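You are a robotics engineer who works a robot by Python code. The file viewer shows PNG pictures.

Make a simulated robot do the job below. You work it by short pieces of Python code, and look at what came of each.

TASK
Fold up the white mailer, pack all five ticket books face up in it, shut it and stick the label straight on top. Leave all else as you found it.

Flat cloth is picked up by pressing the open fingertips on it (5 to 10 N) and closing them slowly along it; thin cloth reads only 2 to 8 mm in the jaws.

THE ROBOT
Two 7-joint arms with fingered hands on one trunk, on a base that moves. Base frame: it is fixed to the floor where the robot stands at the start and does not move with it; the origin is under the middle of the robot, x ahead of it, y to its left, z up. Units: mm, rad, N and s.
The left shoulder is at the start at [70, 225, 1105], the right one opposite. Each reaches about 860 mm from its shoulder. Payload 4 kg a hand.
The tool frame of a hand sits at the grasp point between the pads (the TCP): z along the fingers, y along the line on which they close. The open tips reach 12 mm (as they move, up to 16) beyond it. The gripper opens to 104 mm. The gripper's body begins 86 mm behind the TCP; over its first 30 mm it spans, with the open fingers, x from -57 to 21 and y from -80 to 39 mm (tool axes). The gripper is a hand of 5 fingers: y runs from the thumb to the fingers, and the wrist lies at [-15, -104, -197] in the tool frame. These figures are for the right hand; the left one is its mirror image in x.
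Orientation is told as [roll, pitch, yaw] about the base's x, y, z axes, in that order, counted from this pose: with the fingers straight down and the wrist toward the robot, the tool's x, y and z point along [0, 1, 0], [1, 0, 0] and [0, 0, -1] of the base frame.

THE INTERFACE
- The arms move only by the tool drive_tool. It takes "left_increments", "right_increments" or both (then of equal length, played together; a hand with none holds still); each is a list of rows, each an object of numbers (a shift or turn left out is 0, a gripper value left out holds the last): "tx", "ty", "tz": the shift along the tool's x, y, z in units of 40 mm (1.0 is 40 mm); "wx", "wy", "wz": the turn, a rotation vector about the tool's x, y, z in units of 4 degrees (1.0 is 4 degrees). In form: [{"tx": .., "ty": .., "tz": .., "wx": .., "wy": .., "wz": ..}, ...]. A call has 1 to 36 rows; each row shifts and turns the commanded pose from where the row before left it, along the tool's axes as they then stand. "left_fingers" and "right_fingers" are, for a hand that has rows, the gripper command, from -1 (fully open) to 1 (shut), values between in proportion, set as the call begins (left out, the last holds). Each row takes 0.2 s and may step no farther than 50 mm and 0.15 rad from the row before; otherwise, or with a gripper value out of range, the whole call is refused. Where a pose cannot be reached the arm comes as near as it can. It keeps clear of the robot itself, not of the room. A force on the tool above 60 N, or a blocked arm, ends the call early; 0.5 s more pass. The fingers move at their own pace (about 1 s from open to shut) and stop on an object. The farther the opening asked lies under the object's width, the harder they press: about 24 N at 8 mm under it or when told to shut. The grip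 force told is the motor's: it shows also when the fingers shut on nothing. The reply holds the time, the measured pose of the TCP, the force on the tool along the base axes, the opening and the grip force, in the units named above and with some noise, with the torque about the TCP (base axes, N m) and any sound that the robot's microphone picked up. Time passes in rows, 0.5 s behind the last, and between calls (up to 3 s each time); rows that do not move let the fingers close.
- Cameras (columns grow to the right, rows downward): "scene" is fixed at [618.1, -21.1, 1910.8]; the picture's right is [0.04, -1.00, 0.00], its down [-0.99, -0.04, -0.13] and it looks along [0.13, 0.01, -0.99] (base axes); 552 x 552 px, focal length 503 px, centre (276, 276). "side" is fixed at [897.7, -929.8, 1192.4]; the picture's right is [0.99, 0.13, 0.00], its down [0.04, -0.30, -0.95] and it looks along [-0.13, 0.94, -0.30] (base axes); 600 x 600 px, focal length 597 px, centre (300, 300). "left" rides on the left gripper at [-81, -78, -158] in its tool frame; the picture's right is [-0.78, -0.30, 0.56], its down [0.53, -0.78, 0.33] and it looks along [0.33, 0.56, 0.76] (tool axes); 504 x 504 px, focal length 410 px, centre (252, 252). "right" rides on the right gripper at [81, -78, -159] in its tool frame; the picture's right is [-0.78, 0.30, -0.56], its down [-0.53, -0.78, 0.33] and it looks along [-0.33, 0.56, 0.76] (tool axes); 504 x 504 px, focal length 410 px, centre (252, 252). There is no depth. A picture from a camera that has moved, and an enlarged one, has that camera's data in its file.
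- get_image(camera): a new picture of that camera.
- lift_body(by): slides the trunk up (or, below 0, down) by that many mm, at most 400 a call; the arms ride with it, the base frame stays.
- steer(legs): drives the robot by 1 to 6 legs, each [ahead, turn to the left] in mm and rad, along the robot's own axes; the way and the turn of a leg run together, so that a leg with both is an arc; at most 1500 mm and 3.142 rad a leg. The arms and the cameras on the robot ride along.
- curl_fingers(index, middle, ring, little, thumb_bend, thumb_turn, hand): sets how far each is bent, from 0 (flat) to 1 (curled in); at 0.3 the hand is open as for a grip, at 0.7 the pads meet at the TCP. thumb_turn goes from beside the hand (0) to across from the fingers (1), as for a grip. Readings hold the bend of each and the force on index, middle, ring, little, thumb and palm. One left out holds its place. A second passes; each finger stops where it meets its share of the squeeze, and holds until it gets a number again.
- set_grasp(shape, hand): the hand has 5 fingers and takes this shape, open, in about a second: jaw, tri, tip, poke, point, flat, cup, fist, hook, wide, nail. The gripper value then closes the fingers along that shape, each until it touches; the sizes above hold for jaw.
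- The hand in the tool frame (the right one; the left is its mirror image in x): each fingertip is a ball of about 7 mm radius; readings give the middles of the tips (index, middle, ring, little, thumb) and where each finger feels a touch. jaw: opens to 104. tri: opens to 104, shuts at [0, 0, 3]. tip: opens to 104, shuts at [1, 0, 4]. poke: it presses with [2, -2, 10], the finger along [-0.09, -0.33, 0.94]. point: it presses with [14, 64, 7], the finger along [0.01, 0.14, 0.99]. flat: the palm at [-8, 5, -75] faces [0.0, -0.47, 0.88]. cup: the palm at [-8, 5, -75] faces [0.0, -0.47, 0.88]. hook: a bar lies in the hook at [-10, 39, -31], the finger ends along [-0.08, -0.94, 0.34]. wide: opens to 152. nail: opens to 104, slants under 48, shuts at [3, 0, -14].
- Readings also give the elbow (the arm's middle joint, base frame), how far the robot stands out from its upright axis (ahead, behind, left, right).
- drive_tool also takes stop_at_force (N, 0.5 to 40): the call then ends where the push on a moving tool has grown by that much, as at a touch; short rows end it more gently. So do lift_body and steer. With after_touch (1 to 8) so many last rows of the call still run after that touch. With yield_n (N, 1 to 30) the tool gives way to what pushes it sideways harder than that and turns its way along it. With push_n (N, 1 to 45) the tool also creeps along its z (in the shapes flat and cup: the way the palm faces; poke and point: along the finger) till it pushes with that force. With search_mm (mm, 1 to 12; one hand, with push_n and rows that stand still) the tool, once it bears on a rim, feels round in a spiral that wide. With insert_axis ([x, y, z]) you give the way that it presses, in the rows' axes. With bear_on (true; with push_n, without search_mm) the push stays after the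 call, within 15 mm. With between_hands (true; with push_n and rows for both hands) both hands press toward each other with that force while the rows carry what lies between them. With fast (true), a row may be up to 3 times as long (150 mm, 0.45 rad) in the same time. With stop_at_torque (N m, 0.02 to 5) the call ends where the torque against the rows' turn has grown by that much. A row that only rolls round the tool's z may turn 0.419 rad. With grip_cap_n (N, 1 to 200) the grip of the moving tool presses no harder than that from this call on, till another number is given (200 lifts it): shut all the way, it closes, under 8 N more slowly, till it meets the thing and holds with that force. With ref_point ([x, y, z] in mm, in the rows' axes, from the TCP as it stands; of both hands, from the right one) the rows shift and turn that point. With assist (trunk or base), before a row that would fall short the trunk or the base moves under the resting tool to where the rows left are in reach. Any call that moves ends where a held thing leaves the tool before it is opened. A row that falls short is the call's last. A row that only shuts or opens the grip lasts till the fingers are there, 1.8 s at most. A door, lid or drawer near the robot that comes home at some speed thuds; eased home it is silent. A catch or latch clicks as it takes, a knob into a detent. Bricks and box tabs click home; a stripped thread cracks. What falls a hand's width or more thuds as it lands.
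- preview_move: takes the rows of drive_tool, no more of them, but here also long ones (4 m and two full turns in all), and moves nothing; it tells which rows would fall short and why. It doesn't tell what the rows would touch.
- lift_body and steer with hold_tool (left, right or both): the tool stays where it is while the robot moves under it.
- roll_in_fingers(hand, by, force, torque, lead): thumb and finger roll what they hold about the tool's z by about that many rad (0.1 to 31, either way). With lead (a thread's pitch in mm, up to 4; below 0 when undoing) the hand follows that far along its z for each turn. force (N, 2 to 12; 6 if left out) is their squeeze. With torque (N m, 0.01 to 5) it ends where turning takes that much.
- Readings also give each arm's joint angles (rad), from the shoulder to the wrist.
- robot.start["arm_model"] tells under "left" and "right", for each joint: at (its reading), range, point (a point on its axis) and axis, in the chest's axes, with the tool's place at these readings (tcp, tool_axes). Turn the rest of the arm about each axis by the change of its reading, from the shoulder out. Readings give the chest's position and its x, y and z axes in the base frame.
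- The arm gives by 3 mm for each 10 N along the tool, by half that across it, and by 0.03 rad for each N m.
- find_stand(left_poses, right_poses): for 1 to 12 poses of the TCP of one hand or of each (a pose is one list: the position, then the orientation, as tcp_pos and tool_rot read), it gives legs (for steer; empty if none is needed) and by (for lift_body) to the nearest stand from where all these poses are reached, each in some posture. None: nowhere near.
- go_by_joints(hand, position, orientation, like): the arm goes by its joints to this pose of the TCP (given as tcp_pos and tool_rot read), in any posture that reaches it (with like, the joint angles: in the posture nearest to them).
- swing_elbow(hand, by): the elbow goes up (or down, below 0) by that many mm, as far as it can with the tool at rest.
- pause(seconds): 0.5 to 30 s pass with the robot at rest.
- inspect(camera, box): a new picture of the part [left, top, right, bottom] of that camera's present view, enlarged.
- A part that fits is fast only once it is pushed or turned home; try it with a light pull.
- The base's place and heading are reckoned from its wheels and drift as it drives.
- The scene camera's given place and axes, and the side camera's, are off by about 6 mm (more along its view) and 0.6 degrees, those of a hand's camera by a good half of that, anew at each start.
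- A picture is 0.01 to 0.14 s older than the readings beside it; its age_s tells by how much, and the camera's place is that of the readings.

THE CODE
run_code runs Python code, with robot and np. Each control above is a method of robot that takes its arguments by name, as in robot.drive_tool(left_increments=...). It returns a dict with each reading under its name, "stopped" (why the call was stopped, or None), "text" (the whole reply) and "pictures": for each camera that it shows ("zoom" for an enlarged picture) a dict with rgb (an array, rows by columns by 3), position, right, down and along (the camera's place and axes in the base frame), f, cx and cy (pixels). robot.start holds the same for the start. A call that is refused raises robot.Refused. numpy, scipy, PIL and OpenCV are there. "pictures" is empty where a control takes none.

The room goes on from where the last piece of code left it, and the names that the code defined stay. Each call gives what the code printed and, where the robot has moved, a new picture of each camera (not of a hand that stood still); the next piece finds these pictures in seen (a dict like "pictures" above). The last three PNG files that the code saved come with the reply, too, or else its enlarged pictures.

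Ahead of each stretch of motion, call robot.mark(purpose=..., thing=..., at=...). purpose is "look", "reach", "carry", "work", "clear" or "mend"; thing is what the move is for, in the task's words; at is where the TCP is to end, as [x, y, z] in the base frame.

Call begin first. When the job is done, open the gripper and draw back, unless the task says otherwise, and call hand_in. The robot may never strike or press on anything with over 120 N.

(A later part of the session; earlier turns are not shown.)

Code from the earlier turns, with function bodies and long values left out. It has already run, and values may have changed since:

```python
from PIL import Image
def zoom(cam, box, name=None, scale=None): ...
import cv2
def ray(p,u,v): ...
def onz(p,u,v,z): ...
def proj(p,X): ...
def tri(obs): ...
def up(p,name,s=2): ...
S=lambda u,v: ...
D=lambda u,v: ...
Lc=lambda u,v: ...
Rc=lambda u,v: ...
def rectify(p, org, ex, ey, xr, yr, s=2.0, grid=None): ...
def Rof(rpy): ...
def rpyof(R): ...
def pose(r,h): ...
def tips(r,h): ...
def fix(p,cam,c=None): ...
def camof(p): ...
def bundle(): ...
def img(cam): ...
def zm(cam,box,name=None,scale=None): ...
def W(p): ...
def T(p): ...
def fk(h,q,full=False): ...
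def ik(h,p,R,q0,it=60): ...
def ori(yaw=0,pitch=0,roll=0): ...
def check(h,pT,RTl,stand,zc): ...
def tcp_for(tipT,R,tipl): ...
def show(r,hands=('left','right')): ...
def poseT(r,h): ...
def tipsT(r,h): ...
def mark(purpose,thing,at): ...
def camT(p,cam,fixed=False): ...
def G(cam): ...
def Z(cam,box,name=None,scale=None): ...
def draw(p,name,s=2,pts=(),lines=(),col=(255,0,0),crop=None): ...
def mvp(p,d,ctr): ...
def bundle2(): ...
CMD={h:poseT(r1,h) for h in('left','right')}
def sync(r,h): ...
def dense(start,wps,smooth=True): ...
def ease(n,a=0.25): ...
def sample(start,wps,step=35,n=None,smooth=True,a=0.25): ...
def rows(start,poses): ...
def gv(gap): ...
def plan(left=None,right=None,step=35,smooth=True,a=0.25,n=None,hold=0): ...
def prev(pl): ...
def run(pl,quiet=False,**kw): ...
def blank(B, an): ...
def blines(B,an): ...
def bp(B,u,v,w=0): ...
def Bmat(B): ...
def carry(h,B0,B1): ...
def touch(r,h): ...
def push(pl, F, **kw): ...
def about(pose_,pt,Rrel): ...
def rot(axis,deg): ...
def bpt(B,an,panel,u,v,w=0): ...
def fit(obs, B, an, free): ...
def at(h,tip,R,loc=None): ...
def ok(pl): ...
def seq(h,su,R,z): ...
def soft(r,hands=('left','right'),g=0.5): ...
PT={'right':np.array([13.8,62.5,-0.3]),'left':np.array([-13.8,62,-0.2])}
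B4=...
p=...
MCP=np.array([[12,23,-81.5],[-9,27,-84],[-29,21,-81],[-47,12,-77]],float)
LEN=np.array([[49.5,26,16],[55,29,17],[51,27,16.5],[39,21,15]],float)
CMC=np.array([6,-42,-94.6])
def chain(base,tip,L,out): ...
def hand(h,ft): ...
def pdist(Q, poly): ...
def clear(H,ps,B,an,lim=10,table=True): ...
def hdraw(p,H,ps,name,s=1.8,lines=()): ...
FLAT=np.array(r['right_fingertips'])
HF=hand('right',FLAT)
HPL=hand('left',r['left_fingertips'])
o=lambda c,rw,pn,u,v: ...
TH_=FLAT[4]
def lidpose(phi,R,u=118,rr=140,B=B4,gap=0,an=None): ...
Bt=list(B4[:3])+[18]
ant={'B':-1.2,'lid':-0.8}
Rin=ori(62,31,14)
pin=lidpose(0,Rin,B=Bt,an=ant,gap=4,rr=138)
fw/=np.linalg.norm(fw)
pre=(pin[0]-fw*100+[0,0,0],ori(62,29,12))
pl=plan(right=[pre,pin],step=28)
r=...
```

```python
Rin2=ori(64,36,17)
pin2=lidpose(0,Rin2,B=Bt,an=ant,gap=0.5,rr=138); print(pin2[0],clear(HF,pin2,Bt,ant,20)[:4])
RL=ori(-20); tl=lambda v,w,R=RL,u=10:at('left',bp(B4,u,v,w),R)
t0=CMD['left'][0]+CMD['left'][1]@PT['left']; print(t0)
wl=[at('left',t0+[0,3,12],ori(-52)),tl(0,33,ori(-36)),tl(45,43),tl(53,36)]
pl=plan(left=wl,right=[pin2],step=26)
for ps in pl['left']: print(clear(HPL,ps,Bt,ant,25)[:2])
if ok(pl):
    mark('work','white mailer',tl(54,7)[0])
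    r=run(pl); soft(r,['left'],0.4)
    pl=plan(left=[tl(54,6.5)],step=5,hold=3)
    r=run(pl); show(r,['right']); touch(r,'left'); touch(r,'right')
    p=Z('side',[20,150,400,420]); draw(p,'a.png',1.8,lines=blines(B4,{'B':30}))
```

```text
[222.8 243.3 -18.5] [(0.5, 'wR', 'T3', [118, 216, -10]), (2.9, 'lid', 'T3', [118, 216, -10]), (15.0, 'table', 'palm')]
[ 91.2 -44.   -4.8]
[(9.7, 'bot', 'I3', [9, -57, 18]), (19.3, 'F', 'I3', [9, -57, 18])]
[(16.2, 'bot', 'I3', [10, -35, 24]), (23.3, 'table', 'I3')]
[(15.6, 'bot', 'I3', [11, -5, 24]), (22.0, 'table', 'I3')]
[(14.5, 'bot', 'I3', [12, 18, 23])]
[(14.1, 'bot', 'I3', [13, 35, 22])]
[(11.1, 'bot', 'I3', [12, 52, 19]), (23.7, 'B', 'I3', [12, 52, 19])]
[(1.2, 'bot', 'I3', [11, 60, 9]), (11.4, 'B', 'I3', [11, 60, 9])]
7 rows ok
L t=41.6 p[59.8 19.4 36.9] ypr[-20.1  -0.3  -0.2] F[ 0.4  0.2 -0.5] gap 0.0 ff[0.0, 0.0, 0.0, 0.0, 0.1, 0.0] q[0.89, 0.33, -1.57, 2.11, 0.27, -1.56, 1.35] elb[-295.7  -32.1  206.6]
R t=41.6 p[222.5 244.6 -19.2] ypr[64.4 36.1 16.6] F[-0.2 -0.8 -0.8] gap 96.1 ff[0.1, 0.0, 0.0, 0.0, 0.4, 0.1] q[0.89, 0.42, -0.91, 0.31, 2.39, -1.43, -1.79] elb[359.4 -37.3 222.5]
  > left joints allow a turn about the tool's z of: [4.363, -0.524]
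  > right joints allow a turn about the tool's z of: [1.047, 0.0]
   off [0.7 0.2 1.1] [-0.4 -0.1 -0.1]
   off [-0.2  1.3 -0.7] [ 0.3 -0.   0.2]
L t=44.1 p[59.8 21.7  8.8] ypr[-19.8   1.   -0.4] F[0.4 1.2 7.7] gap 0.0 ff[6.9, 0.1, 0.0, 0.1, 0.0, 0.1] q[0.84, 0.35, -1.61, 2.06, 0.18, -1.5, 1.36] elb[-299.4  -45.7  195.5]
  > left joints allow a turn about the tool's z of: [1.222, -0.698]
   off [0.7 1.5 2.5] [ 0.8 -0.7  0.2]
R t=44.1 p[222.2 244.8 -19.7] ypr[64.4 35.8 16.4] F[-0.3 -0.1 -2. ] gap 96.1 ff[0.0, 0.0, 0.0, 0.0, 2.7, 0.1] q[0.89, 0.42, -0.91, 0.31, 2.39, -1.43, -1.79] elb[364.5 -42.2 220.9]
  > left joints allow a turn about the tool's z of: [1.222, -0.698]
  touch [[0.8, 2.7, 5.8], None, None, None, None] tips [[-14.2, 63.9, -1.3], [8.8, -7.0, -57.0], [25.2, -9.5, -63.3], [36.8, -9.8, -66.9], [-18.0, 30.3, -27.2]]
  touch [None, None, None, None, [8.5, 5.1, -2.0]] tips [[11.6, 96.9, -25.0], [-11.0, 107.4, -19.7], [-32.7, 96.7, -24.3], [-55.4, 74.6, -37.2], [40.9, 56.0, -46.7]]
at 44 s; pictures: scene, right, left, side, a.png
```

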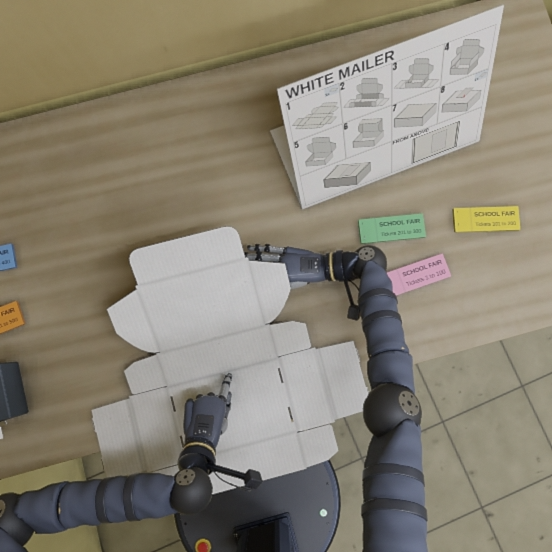

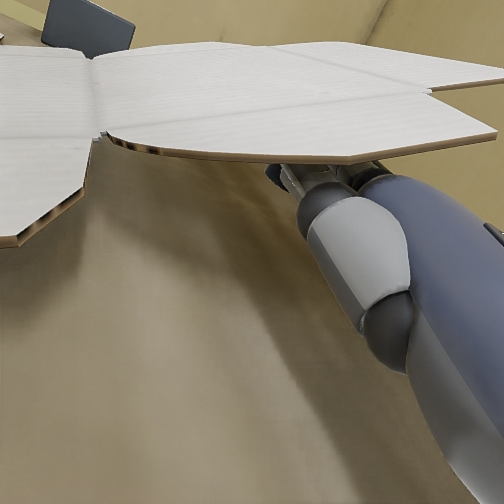

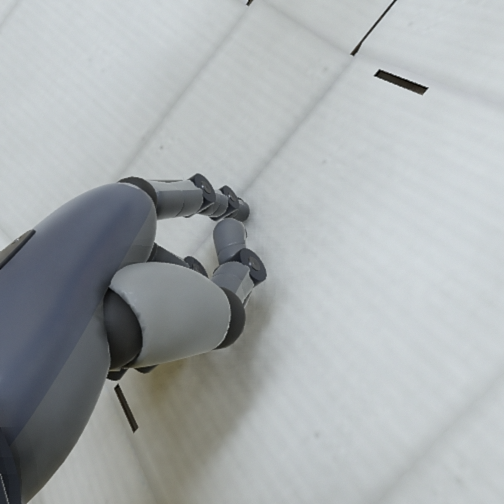

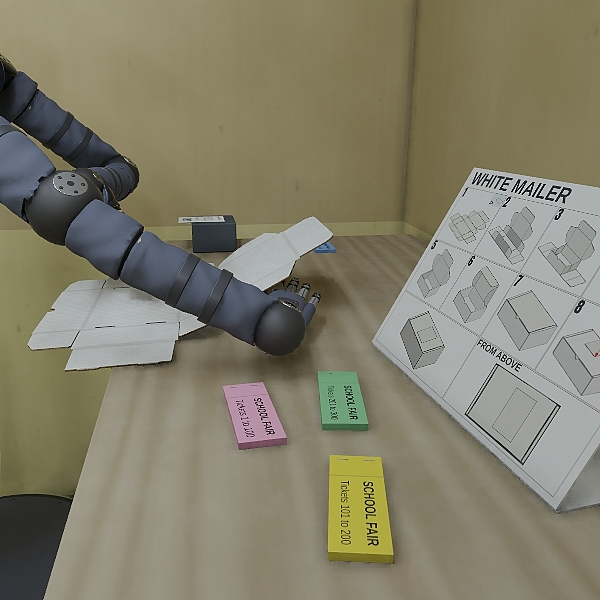

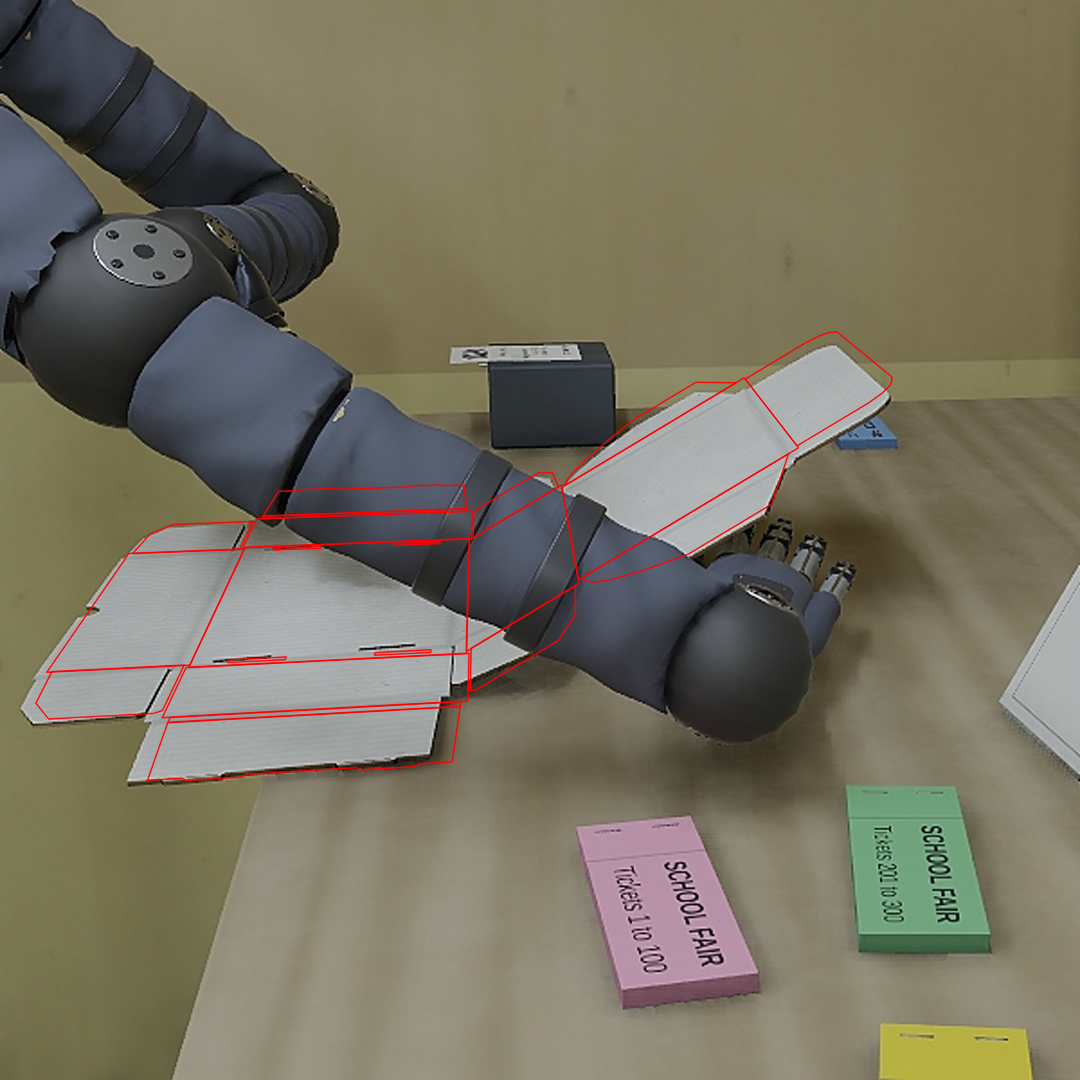

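```python
pq=Z('scene',[80,290,380,520]); draw(pq,'a.png',2,lines=blines((83,8,-1),{'B':28}))
pd=Z('side',[20,250,220,400]); draw(pd,'b.png',1.8,lines=blines((83,8,-1),{'B':28}));
```

```text
at 44 s; pictures: a.png, b.png
```

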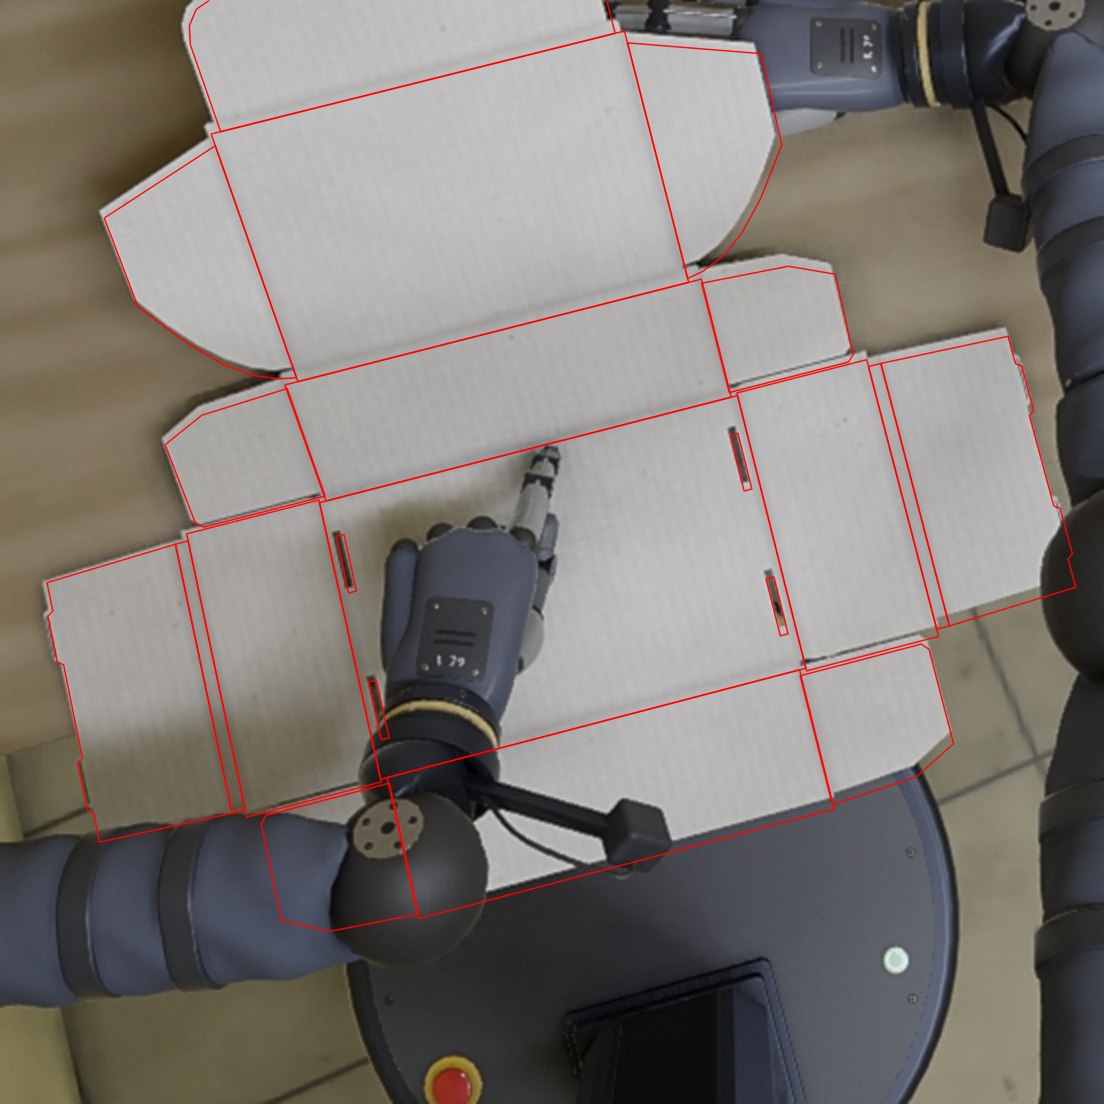

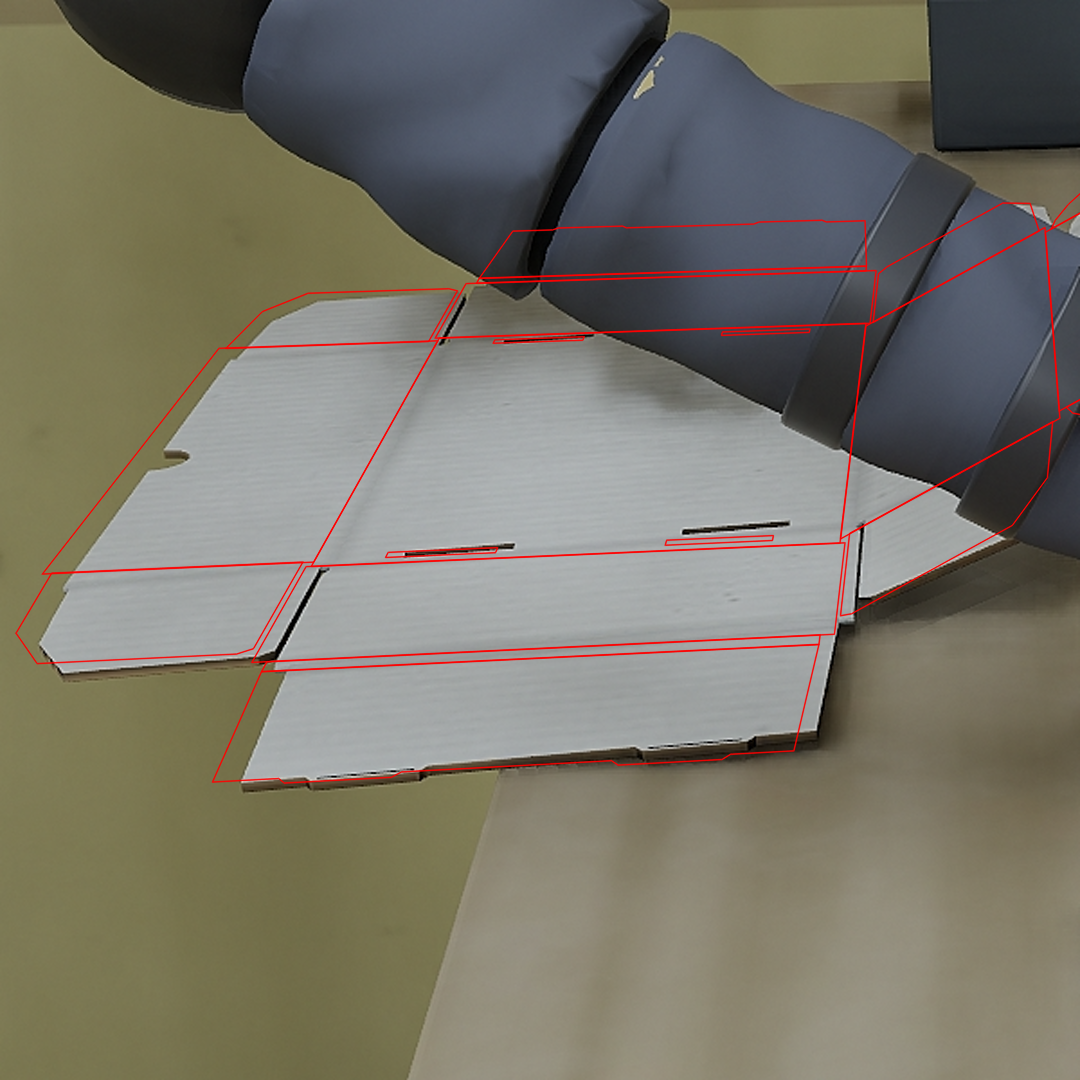

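```python
a_=lambda c,rw,pn,u,v:(pq,c/2,rw/2,pn,u,v,1.5); b_=lambda c,rw,pn,u,v:(pd,c/1.8,rw/1.8,pn,u,v,1.5)
B5,an5=fit([a_(343,560,'bot',-114.4,41),a_(738,456,'bot',114.4,41),a_(775,599,'bot',114.4,-41),a_(1005,327,'iR',279.6,72),a_(42,579,'iL',-279.6,72),a_(99,211,'wL',-178,275),a_(756,43,'wR',178,275),a_(832,263,'eBR',191,137),a_(163,437,'eBL',-191,137),
 b_(459,550,'bot',114.4,-41),b_(736,527,'bot',114.4,41),b_(243,783,'iR',279.6,-72),b_(818,731,'iR',279.6,72)],(83,10,-1,2),{'B':27},['X','Y','yaw','tilt','B','lid','wR'])
B5=B5[:3]
way=[(38,ori(70,32,15)),(48,ori(78,27,12)),(60,ori(86,22,8)),(74,ori(92,16,4)),(88,ori(95,10))]
wr=[lidpose(phi,R,rr=138,B=B5) for phi,R in way]
pl=plan(right=wr,step=16,hold=3)
pL=(CMD['left'][0]-[0,0,2.5],CMD['left'][1]); n=len(pl['right'])
pl['left']=[(CMD['left'][0]-[0,0,1.3],pL[1])]+[pL]*(n-1)
print(clear(HPL,poseT(r,'left'),B5,{'B':88},15))
if ok(pl):
    mark('work','white mailer',wr[-1][0])
    r=run(pl); touch(r,'left'); touch(r,'right')
    p=Z('side',[20,100,340,420]); draw(p,'a.png',1.8,lines=blines(B5,{'B':88}))
```

```text
fit {'X': 82.9, 'Y': 12.3, 'yaw': -0.7, 'tilt': 2.2, 'B': 21.2, 'lid': 5.6, 'wR': 0.4} res mm [0.9 1.  0.7 0.4 0.4 0.  0.3 0.8 0.9 0.3 0.5 1.6 0.7]
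[(-0.4, 'bot', 'I3', [11, 63, 8]), (2.6, 'table', 'I3'), (6.4, 'B', 'I3', [11, 85, 14])]
16 rows ok
R t=47.6 p[244.3 147.9  81.4] ypr[94.7  9.7  0. ] F[-0.1  1.3 -0.7] gap 96.1 ff[0.0, 0.0, 0.0, 0.0, 1.7, 0.0] q[0.96, 0.95, -1.12, 1.48, 2.04, -1.23, -1.38] elb[ 502.4 -115.9  296.3]
L t=47.6 p[61.3 19.3  7.6] ypr[-20.1   1.   -0.5] F[-0.2 -3.2  7.5] gap 0.0 ff[7.8, 0.0, 0.0, 0.0, 0.1, 0.1] q[0.84, 0.35, -1.61, 2.06, 0.18, -1.49, 1.36] elb[-298.1  -43.1  192.1]
  > left joints allow a turn about the tool's z of: [1.222, -0.698]
  > right joints allow a turn about the tool's z of: [3.665, -2.094]
   off [-1.5  1.5 -1. ] [ 0.  -0.3 -0.3]
   off [ 2.1 -0.9  3.8] [ 0.8 -0.8 -0.1]
  touch [[-1.1, 2.9, 5.9], None, None, None, None] tips [[-13.7, 61.7, -0.6], [8.8, -7.0, -57.0], [25.2, -9.5, -63.3], [36.8, -9.8, -66.9], [-18.0, 30.3, -27.2]]
  touch [None, None, None, None, [9.8, 5.7, -0.9]] tips [[11.6, 96.9, -25.0], [-11.0, 107.4, -19.7], [-32.7, 96.7, -24.3], [-55.4, 74.6, -37.2], [40.7, 56.8, -46.7]]
at 48 s; pictures: scene, right, side, a.png
```

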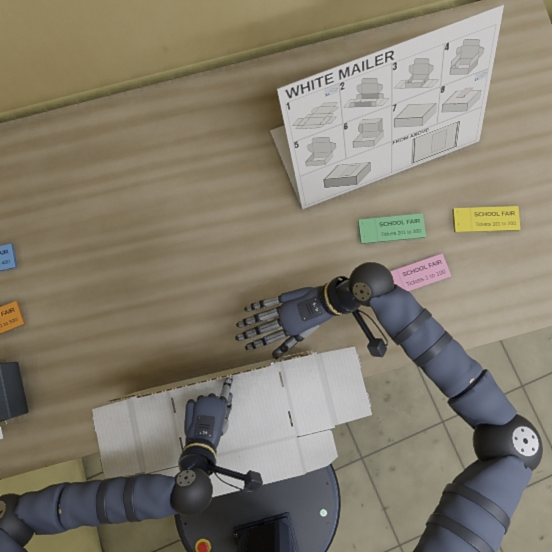

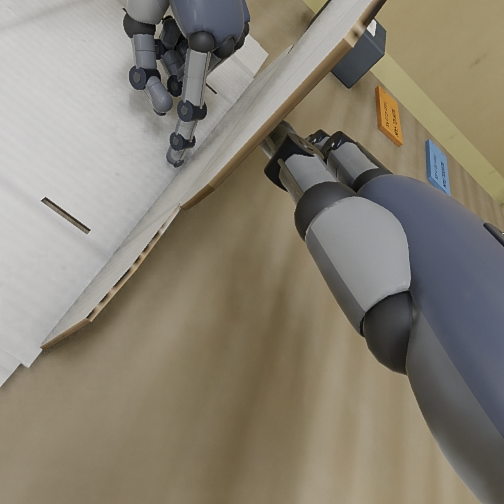

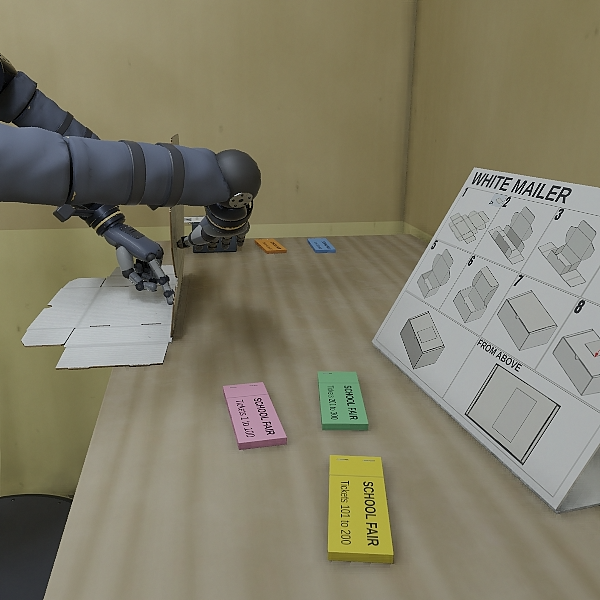

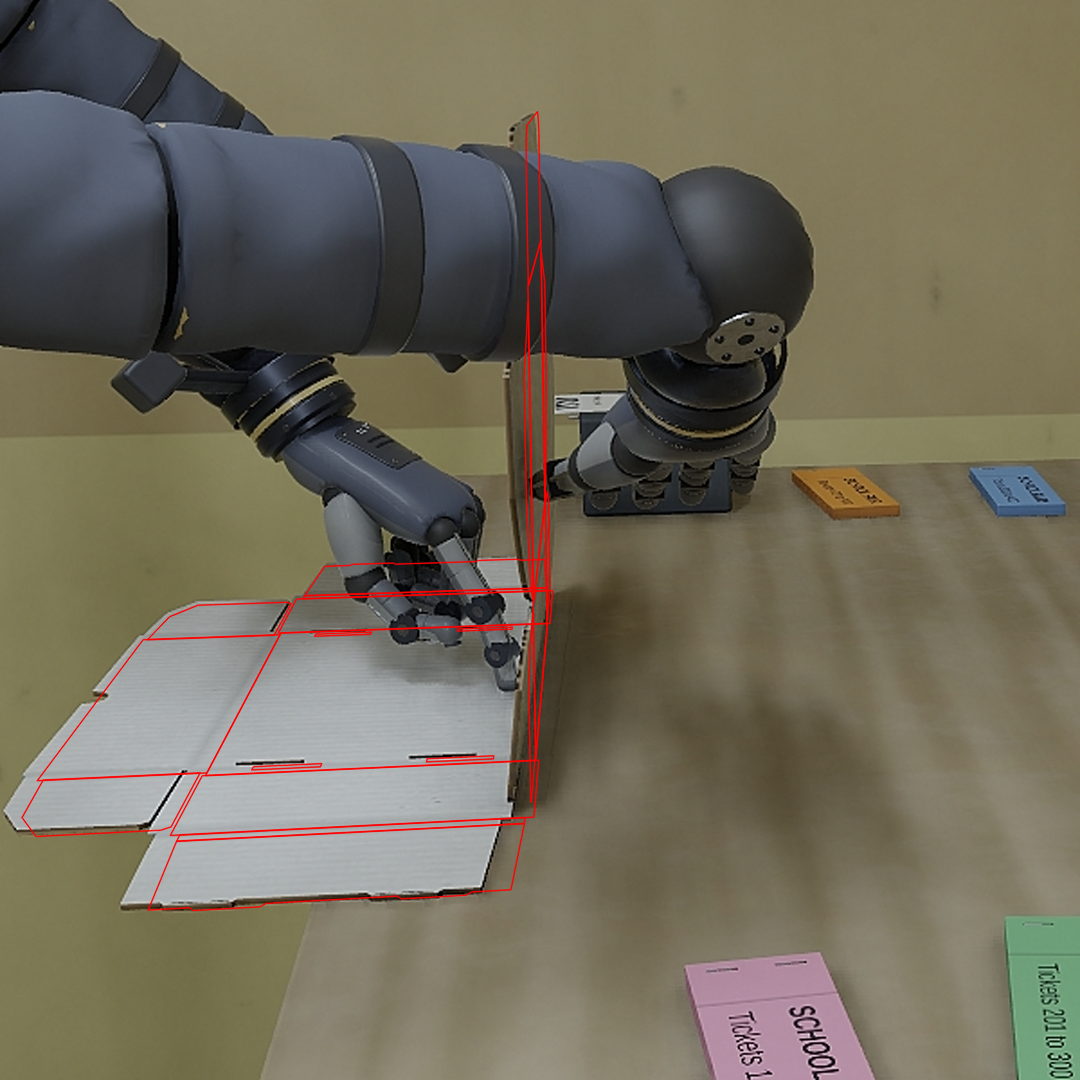

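```python
B6=(83,44,-2)
wr=[lidpose(64,ori(90,14,3),rr=138,B=B6)]
pl=plan(right=wr,left=[(CMD['left'][0]+[0,38,1.5],CMD['left'][1])],step=14,hold=2)
if ok(pl):
    mark('work','white mailer',pl['left'][-1][0])
    r=run(pl); touch(r,'left'); touch(r,'right')
    pd=Z('side',[20,100,340,420]); draw(pd,'a.png',1.8,lines=blines(B6,{'B':75}))
    pq=Z('scene',[80,250,380,520]); draw(pq,'b.png',2,lines=blines(B6,{'B':75}))
```

```text
9 rows ok
L t=49.9 p[58.8 59.2  8.2] ypr[-20.    0.8  -0.3] F[-1.9 -3.3  6.7] gap 0.0 ff[9.5, 0.0, 0.0, 0.0, 0.0, 0.1] q[0.88, 0.35, -1.57, 1.97, 0.25, -1.41, 1.31] elb[-299.7  -36.3  205.8]
R t=49.9 p[249.7 224.   59.2] ypr[90.3 13.9  2.8] F[1.7 1.3 0.2] gap 96.1 ff[0.0, 0.0, 0.1, 0.0, 2.0, 0.0] q[1.02, 0.7, -1.09, 0.97, 2.07, -1.37, -1.53] elb[443.1 -58.7 274.8]
  > left joints allow a turn about the tool's z of: [4.014, -0.873]
  > right joints allow a turn about the tool's z of: [4.363, -0.873]
   off [-0.4  1.   2.9] [ 0.7 -0.5 -0. ]
   off [ 0.7  0.6 -0.3] [ 0.2 -0.1  0.2]
  touch [[0.8, 3.8, 6.5], None, None, None, None] tips [[-12.7, 62.2, -0.4], [8.8, -7.0, -57.0], [25.2, -9.5, -63.3], [36.8, -9.8, -66.9], [-18.0, 30.3, -27.2]]
  touch [None, None, None, None, [8.1, 7.1, -1.7]] tips [[11.6, 96.9, -25.0], [-11.0, 107.4, -19.7], [-32.7, 96.7, -24.3], [-55.4, 74.6, -37.2], [40.1, 56.3, -48.0]]
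at 50 s; pictures: scene, right, left, side, a.png, b.png
```

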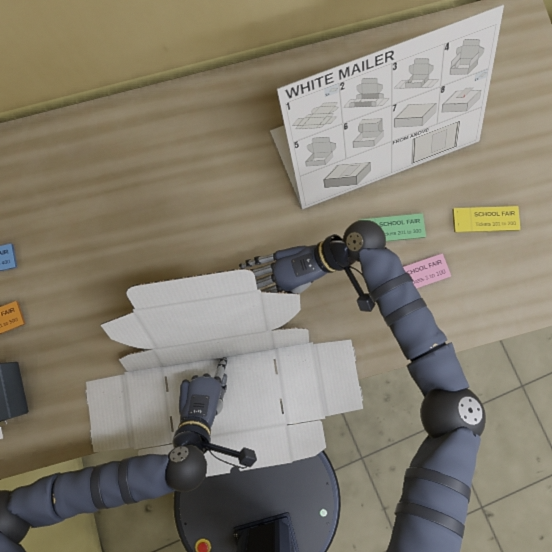

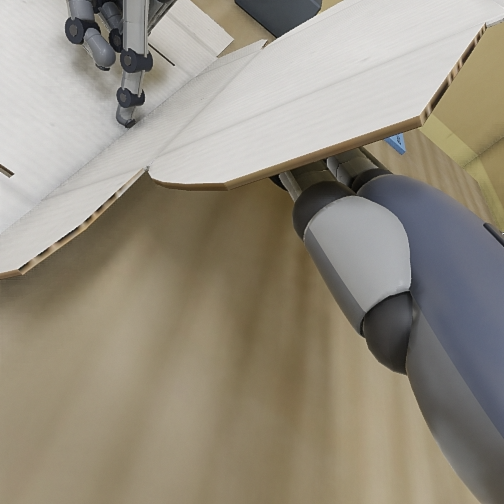

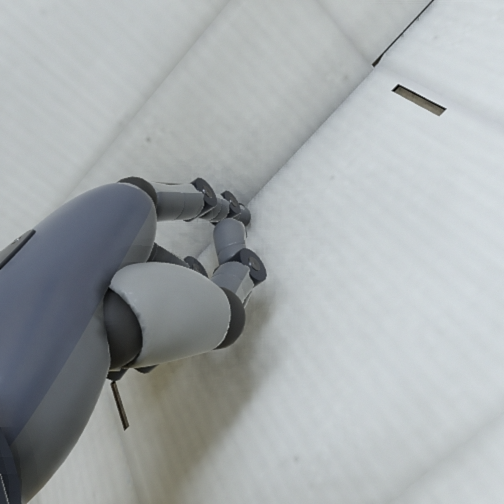

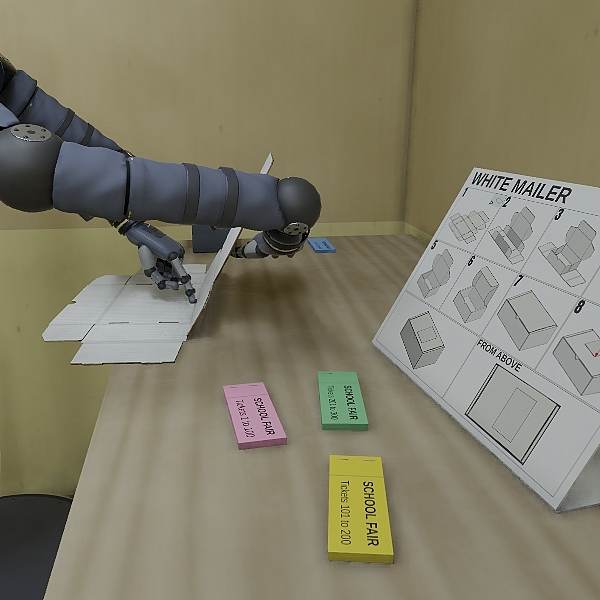

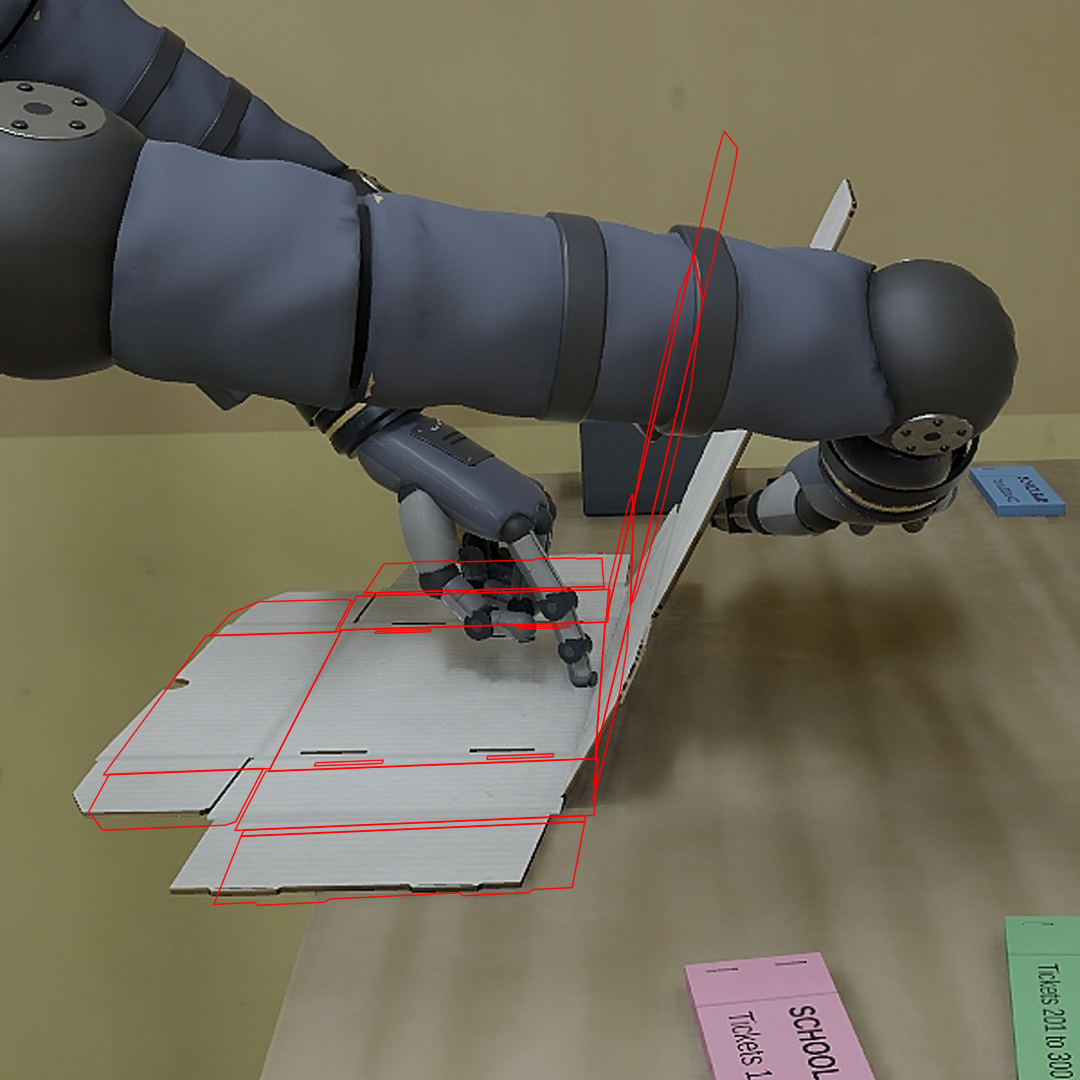

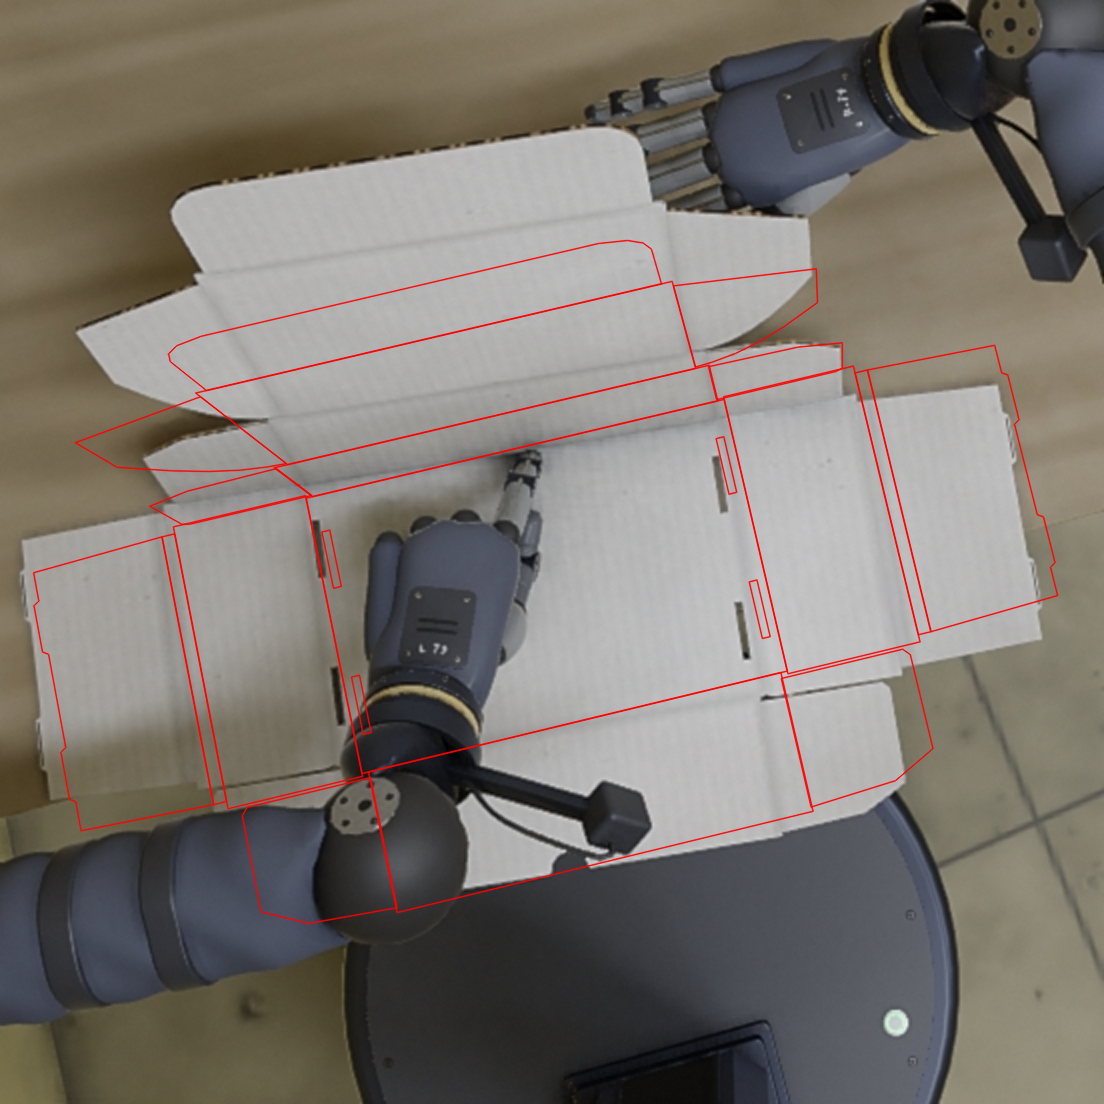

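```python
a_=lambda c,rw,pn,u,v:(pq,c/2,rw/2,pn,u,v,1.5); b_=lambda c,rw,pn,u,v:(pd,c/1.8,rw/1.8,pn,u,v,1.5)
B6,an6=fit([a_(319,549,'bot',-114.4,41),a_(338,696,'bot',-114.4,-41),a_(720,484,'bot',114.4,41),a_(742,630,'bot',114.4,-41),a_(998,385,'iR',279.6,72),a_(22,540,'iL',-279.6,72),a_(76,331,'wL',-178,275),a_(808,218,'wR',178,275),a_(842,346,'eBR',191,137),a_(144,457,'eBL',-191,137),a_(195,274,'lid',-110.7,305.8),a_(666,202,'lid',110.7,305.8),
 b_(334,752,'bot',114.4,-41),b_(502,750,'bot',114.4,41)],(80,42,-6),{'B':60},['X','Y','yaw','B','lid','wR','eBR'])
r=robot.pause(seconds=1.5); show(r); print(r['right_moment'],r['left_moment']); touch(r,'right')
```

```text
fit {'X': 74.4, 'Y': 43.5, 'yaw': -6.2, 'B': 59.5, 'lid': 3.3, 'wR': 1.7, 'eBR': -0.2} res mm [0.5 0.2 0.1 0.6 0.6 0.3 0.7 0.5 1.  0.5 0.8 0.6 0.6 0.2]
L t=51.4 p[58.7 59.6  8. ] ypr[-19.9   0.7  -0.2] F[-2.6 -2.4  5.4] gap 0.0 ff[8.3, 0.0, 0.1, 0.1, 0.0, 0.1] q[0.88, 0.35, -1.57, 1.97, 0.26, -1.41, 1.31] elb[-300.4  -36.3  205.3]
R t=51.4 p[249.4 224.1  59.2] ypr[90.3 13.8  2.8] F[0.5 1.2 0.1] gap 96.1 ff[0.0, 0.1, 0.1, 0.0, 1.0, 0.1] q[1.02, 0.7, -1.09, 0.97, 2.07, -1.37, -1.53] elb[443.1 -58.7 274.8]
[-0.03, 0.05, 0.0] [-0.1, -0.34, 0.02]
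  touch [None, None, None, None, [6.9, 3.5, -2.1]] tips [[11.6, 96.9, -25.0], [-11.0, 107.4, -19.7], [-32.7, 96.7, -24.3], [-55.4, 74.6, -37.2], [41.7, 56.0, -47.0]]
at 51 s; pictures: scene, side
```

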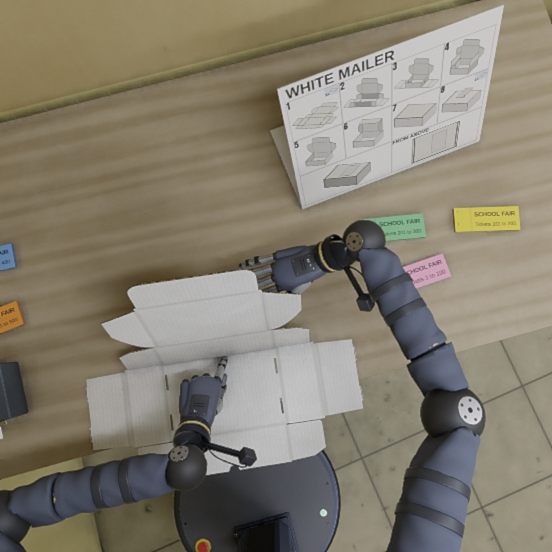

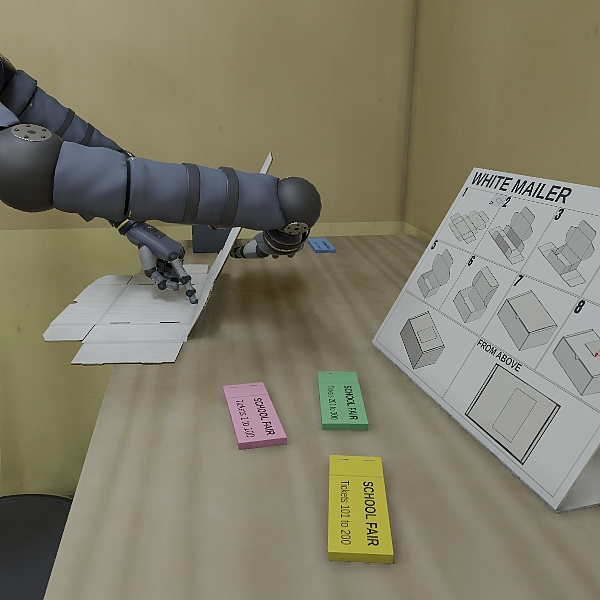

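```python
B6=B6[:3]
wr=[lidpose(48,ori(78,18,8),rr=128,B=B6),lidpose(34,ori(66,24,13),rr=120,B=B6)]
for w,phi in zip(wr,(48,34)): print(w[0],clear(HF,w,B6,{'B':phi},15))
pl=plan(right=wr,step=18,hold=3)
if ok(pl):
    mark('work','white mailer',wr[-1][0])
    r=run(pl); touch(r,'right'); show(r,['left'])
    pd=Z('side',[20,100,340,420]); draw(pd,'a.png',1.8,lines=blines(B6,{'B':40}))
```

```text
[253.7 224.   22.7] [(-0.0, 'wR', 'T3', [118, 206, -9]), (2.5, 'lid', 'T3', [118, 206, -9])]
[249.7 227.4 -15.6] [(-0.0, 'wR', 'palm', [182, 219, -13]), (5.3, 'lid', 'T3', [118, 198, -13])]
10 rows ok
R t=53.9 p[250.1 228.3 -14.9] ypr[66.  23.9 12.9] F[ 0.1 -0.  -0.3] gap 96.1 ff[0.1, 0.1, 0.0, 0.0, 0.0, 0.0] q[0.82, 0.65, -0.98, 0.8, 2.26, -1.18, -1.54] elb[429.4 -81.1 228.5]
  > right joints allow a turn about the tool's z of: [0.873, -0.349]
   off [0.4 0.9 0.7] [ 0.  -0.1 -0. ]
  touch [None, None, None, None, None] tips [[11.6, 96.9, -25.0], [-11.0, 107.4, -19.7], [-32.7, 96.7, -24.3], [-55.4, 74.6, -37.2], [40.1, 56.7, -47.3]]
L t=53.9 p[59.8 60.8  6.3] ypr[-19.9   0.7  -0.2] F[0.3 0.7 5.2] gap 96.1 ff[4.5, 0.0, 0.0, 0.1, 0.1, 0.0] q[0.89, 0.35, -1.57, 1.97, 0.26, -1.41, 1.31] elb[-298.8  -34.2  202.8]
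  > right joints allow a turn about the tool's z of: [0.873, -0.349]
at 54 s; pictures: scene, right, left, side, a.png
```

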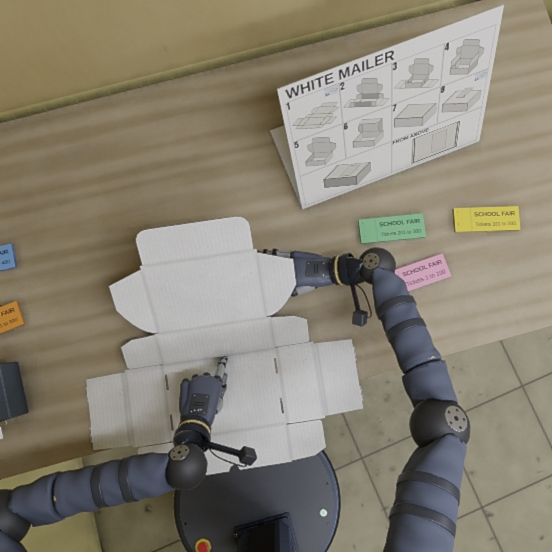

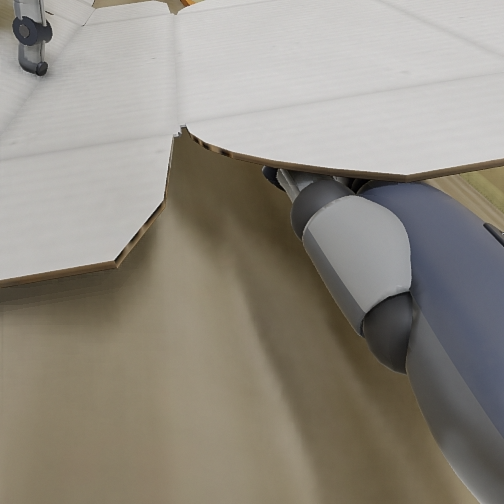

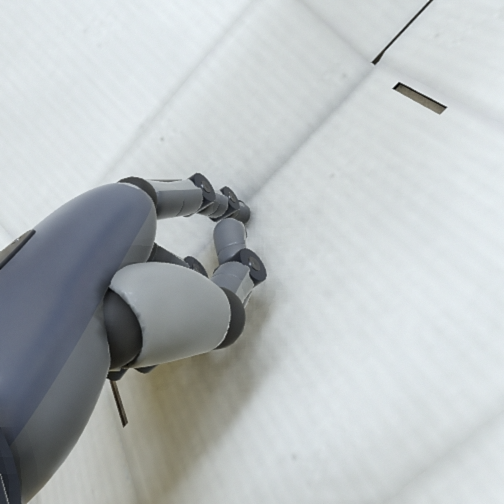

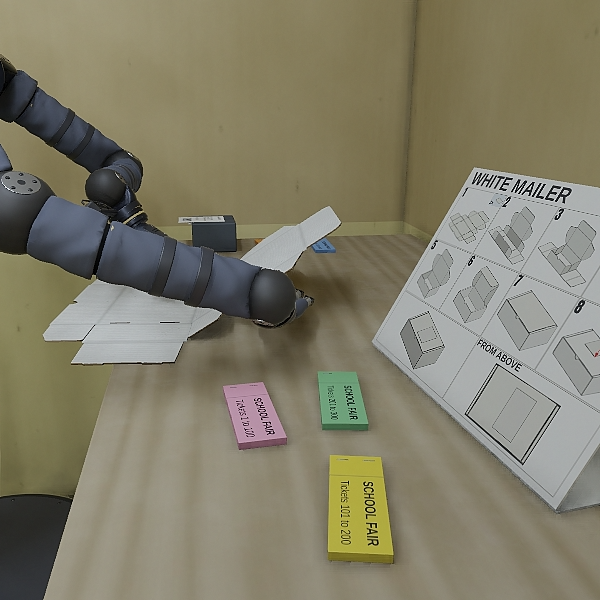

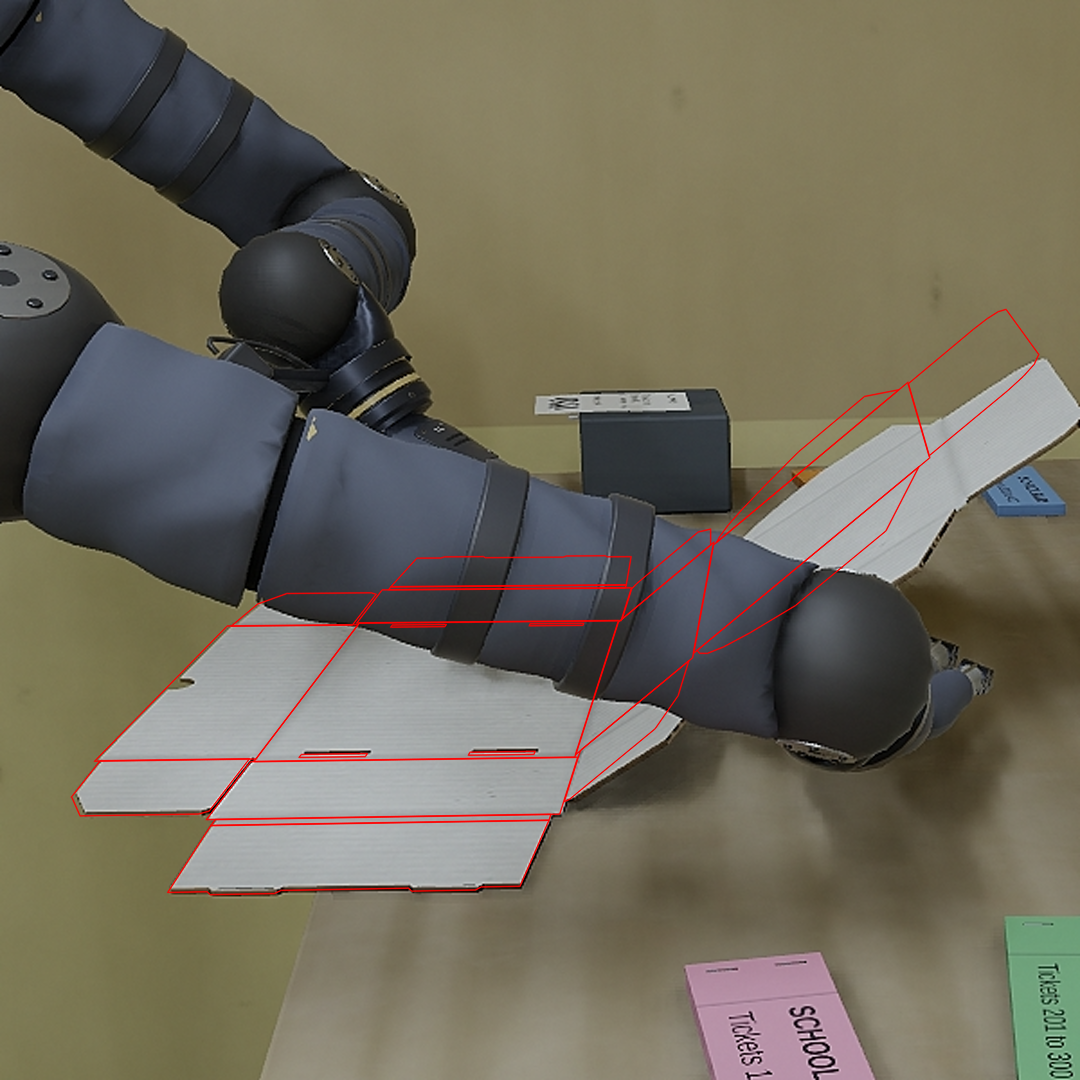

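```python
FLATL=FLAT*[-1,1,1]; HFL=hand('left',FLATL)
RLf=ori(-38,14)
hold=at('left',bp(B6,35,18,9),RLf,FLATL[1])
print(hold[0],clear(HFL,hold,B6,{'B':143,'lid':7},30))
hov=(hold[0]+[0,0,34],RLf)
print(clear(HPL,hov,B6,{'B':33},30))
pl=plan(left=[(CMD['left'][0]+[-4,-12,16],ori(-21,1)),hov],step=30)
for ps in pl['left']: print(clear(HPL,ps,B6,{'B':33},30)[:2])
if ok(pl):
    mark('reach','white mailer',hold[0])
    r=run(pl); soft(r,['left'],0.6)
    r=robot.set_grasp(shape='flat',hand='left'); soft(r,['left'],0.4)
    pl=plan(left=[(hold[0]+[0,0,2],RLf)],step=5,hold=1)
    r=run(pl); touch(r,'left')
    r=push({'left':[CMD['left']]*6},9); touch(r,'left')
    pq=Z('scene',[80,250,380,520]); draw(pq,'b.png',2,lines=blines(B6,{'B':32}))
```

```text
[ 58.6 -27.5 -36.1] [(-15.1, 'tuck', 'wrist', [-99, 375, 32]), (-0.5, 'bot', 'M3', [35, 18, 8]), (2.5, 'table', 'M3'), (8.0, 'lid', 'wrist', [-81, 335, 42]), (17.0, 'F', 'T2', [30, -72, 27]), (19.3, 'B', 'R3', [10, 129, 27]), (19.8, 'wL', 'wrist', [-81, 335, 42])]
[(2.6, 'bot', 'I3', [37, -28, 11]), (5.6, 'table', 'I3'), (20.0, 'F', 'T2', [6, -81, 31])]
[(11.2, 'bot', 'I3', [10, 59, 19]), (14.2, 'table', 'I3')]
[(15.2, 'bot', 'I3', [17, 39, 23]), (18.2, 'table', 'I3')]
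[(16.1, 'bot', 'I3', [23, 16, 24]), (19.1, 'table', 'I3')]
[(10.9, 'bot', 'I3', [31, -10, 19]), (13.9, 'table', 'I3')]
[(2.6, 'bot', 'I3', [37, -28, 11]), (5.6, 'table', 'I3')]
5 rows ok
L t=55.5 p[ 60.9 -27.1  -3.7] ypr[-37.8  14.2   0.1] F[-0.1 -0.2 -0.6] gap 0.1 ff[0.1, 0.0, 0.0, 0.1, 0.0, 0.1] q[0.77, 0.49, -1.8, 2.19, -0.21, -1.22, 1.32] elb[-343.4  -71.4  188.9]
  > left joints allow a turn about the tool's z of: [2.793, -1.571]
   off [ 2.3  0.4 -1.6] [ 0.2 -0.   0.2]
L t=58.6 p[ 56.6 -27.4 -33.4] ypr[-38.1  14.   -0. ] F[-0.2 -1.   0. ] gap 0.0 ff[0.0, 0.0, 0.1, 0.0, 0.1, 0.0] q[0.74, 0.5, -1.83, 2.11, -0.27, -1.14, 1.35] elb[-344.3  -81.1  183.5]
  > left joints allow a turn about the tool's z of: [2.793, -1.745]
   off [-2.   0.1  0.7] [-0.   0.  -0.1]
  touch [None, None, None, None, None] tips [[-12.0, 96.2, -24.8], [9.9, 105.9, -18.9], [32.8, 98.4, -23.8], [54.6, 76.1, -35.7], [-42.5, 55.8, -46.7]]
L t=60.3 p[ 55.1 -28.9 -42.3] ypr[-38.2  15.5   0.1] F[1.4 1.3 7.3] gap 0.0 ff[1.5, 3.3, 2.2, 0.0, 0.1, 0.1] q[0.71, 0.51, -1.83, 2.08, -0.33, -1.11, 1.38] elb[-347.6  -91.2  179.7]
  > left joints allow a turn about the tool's z of: [2.967, -1.745]
   off [-3.5 -1.4 -8.2] [ 1.2 -0.9 -0.2]
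  touch [[0.0, -2.6, 4.6], [-0.4, -1.1, 3.7], [-0.8, -1.8, 4.8], None, None] tips [[-11.8, 98.3, -26.2], [10.7, 109.0, -22.8], [33.1, 98.7, -25.0], [54.6, 76.1, -35.7], [-41.6, 57.1, -47.3]]
at 60 s; pictures: scene, left, side, b.png
```

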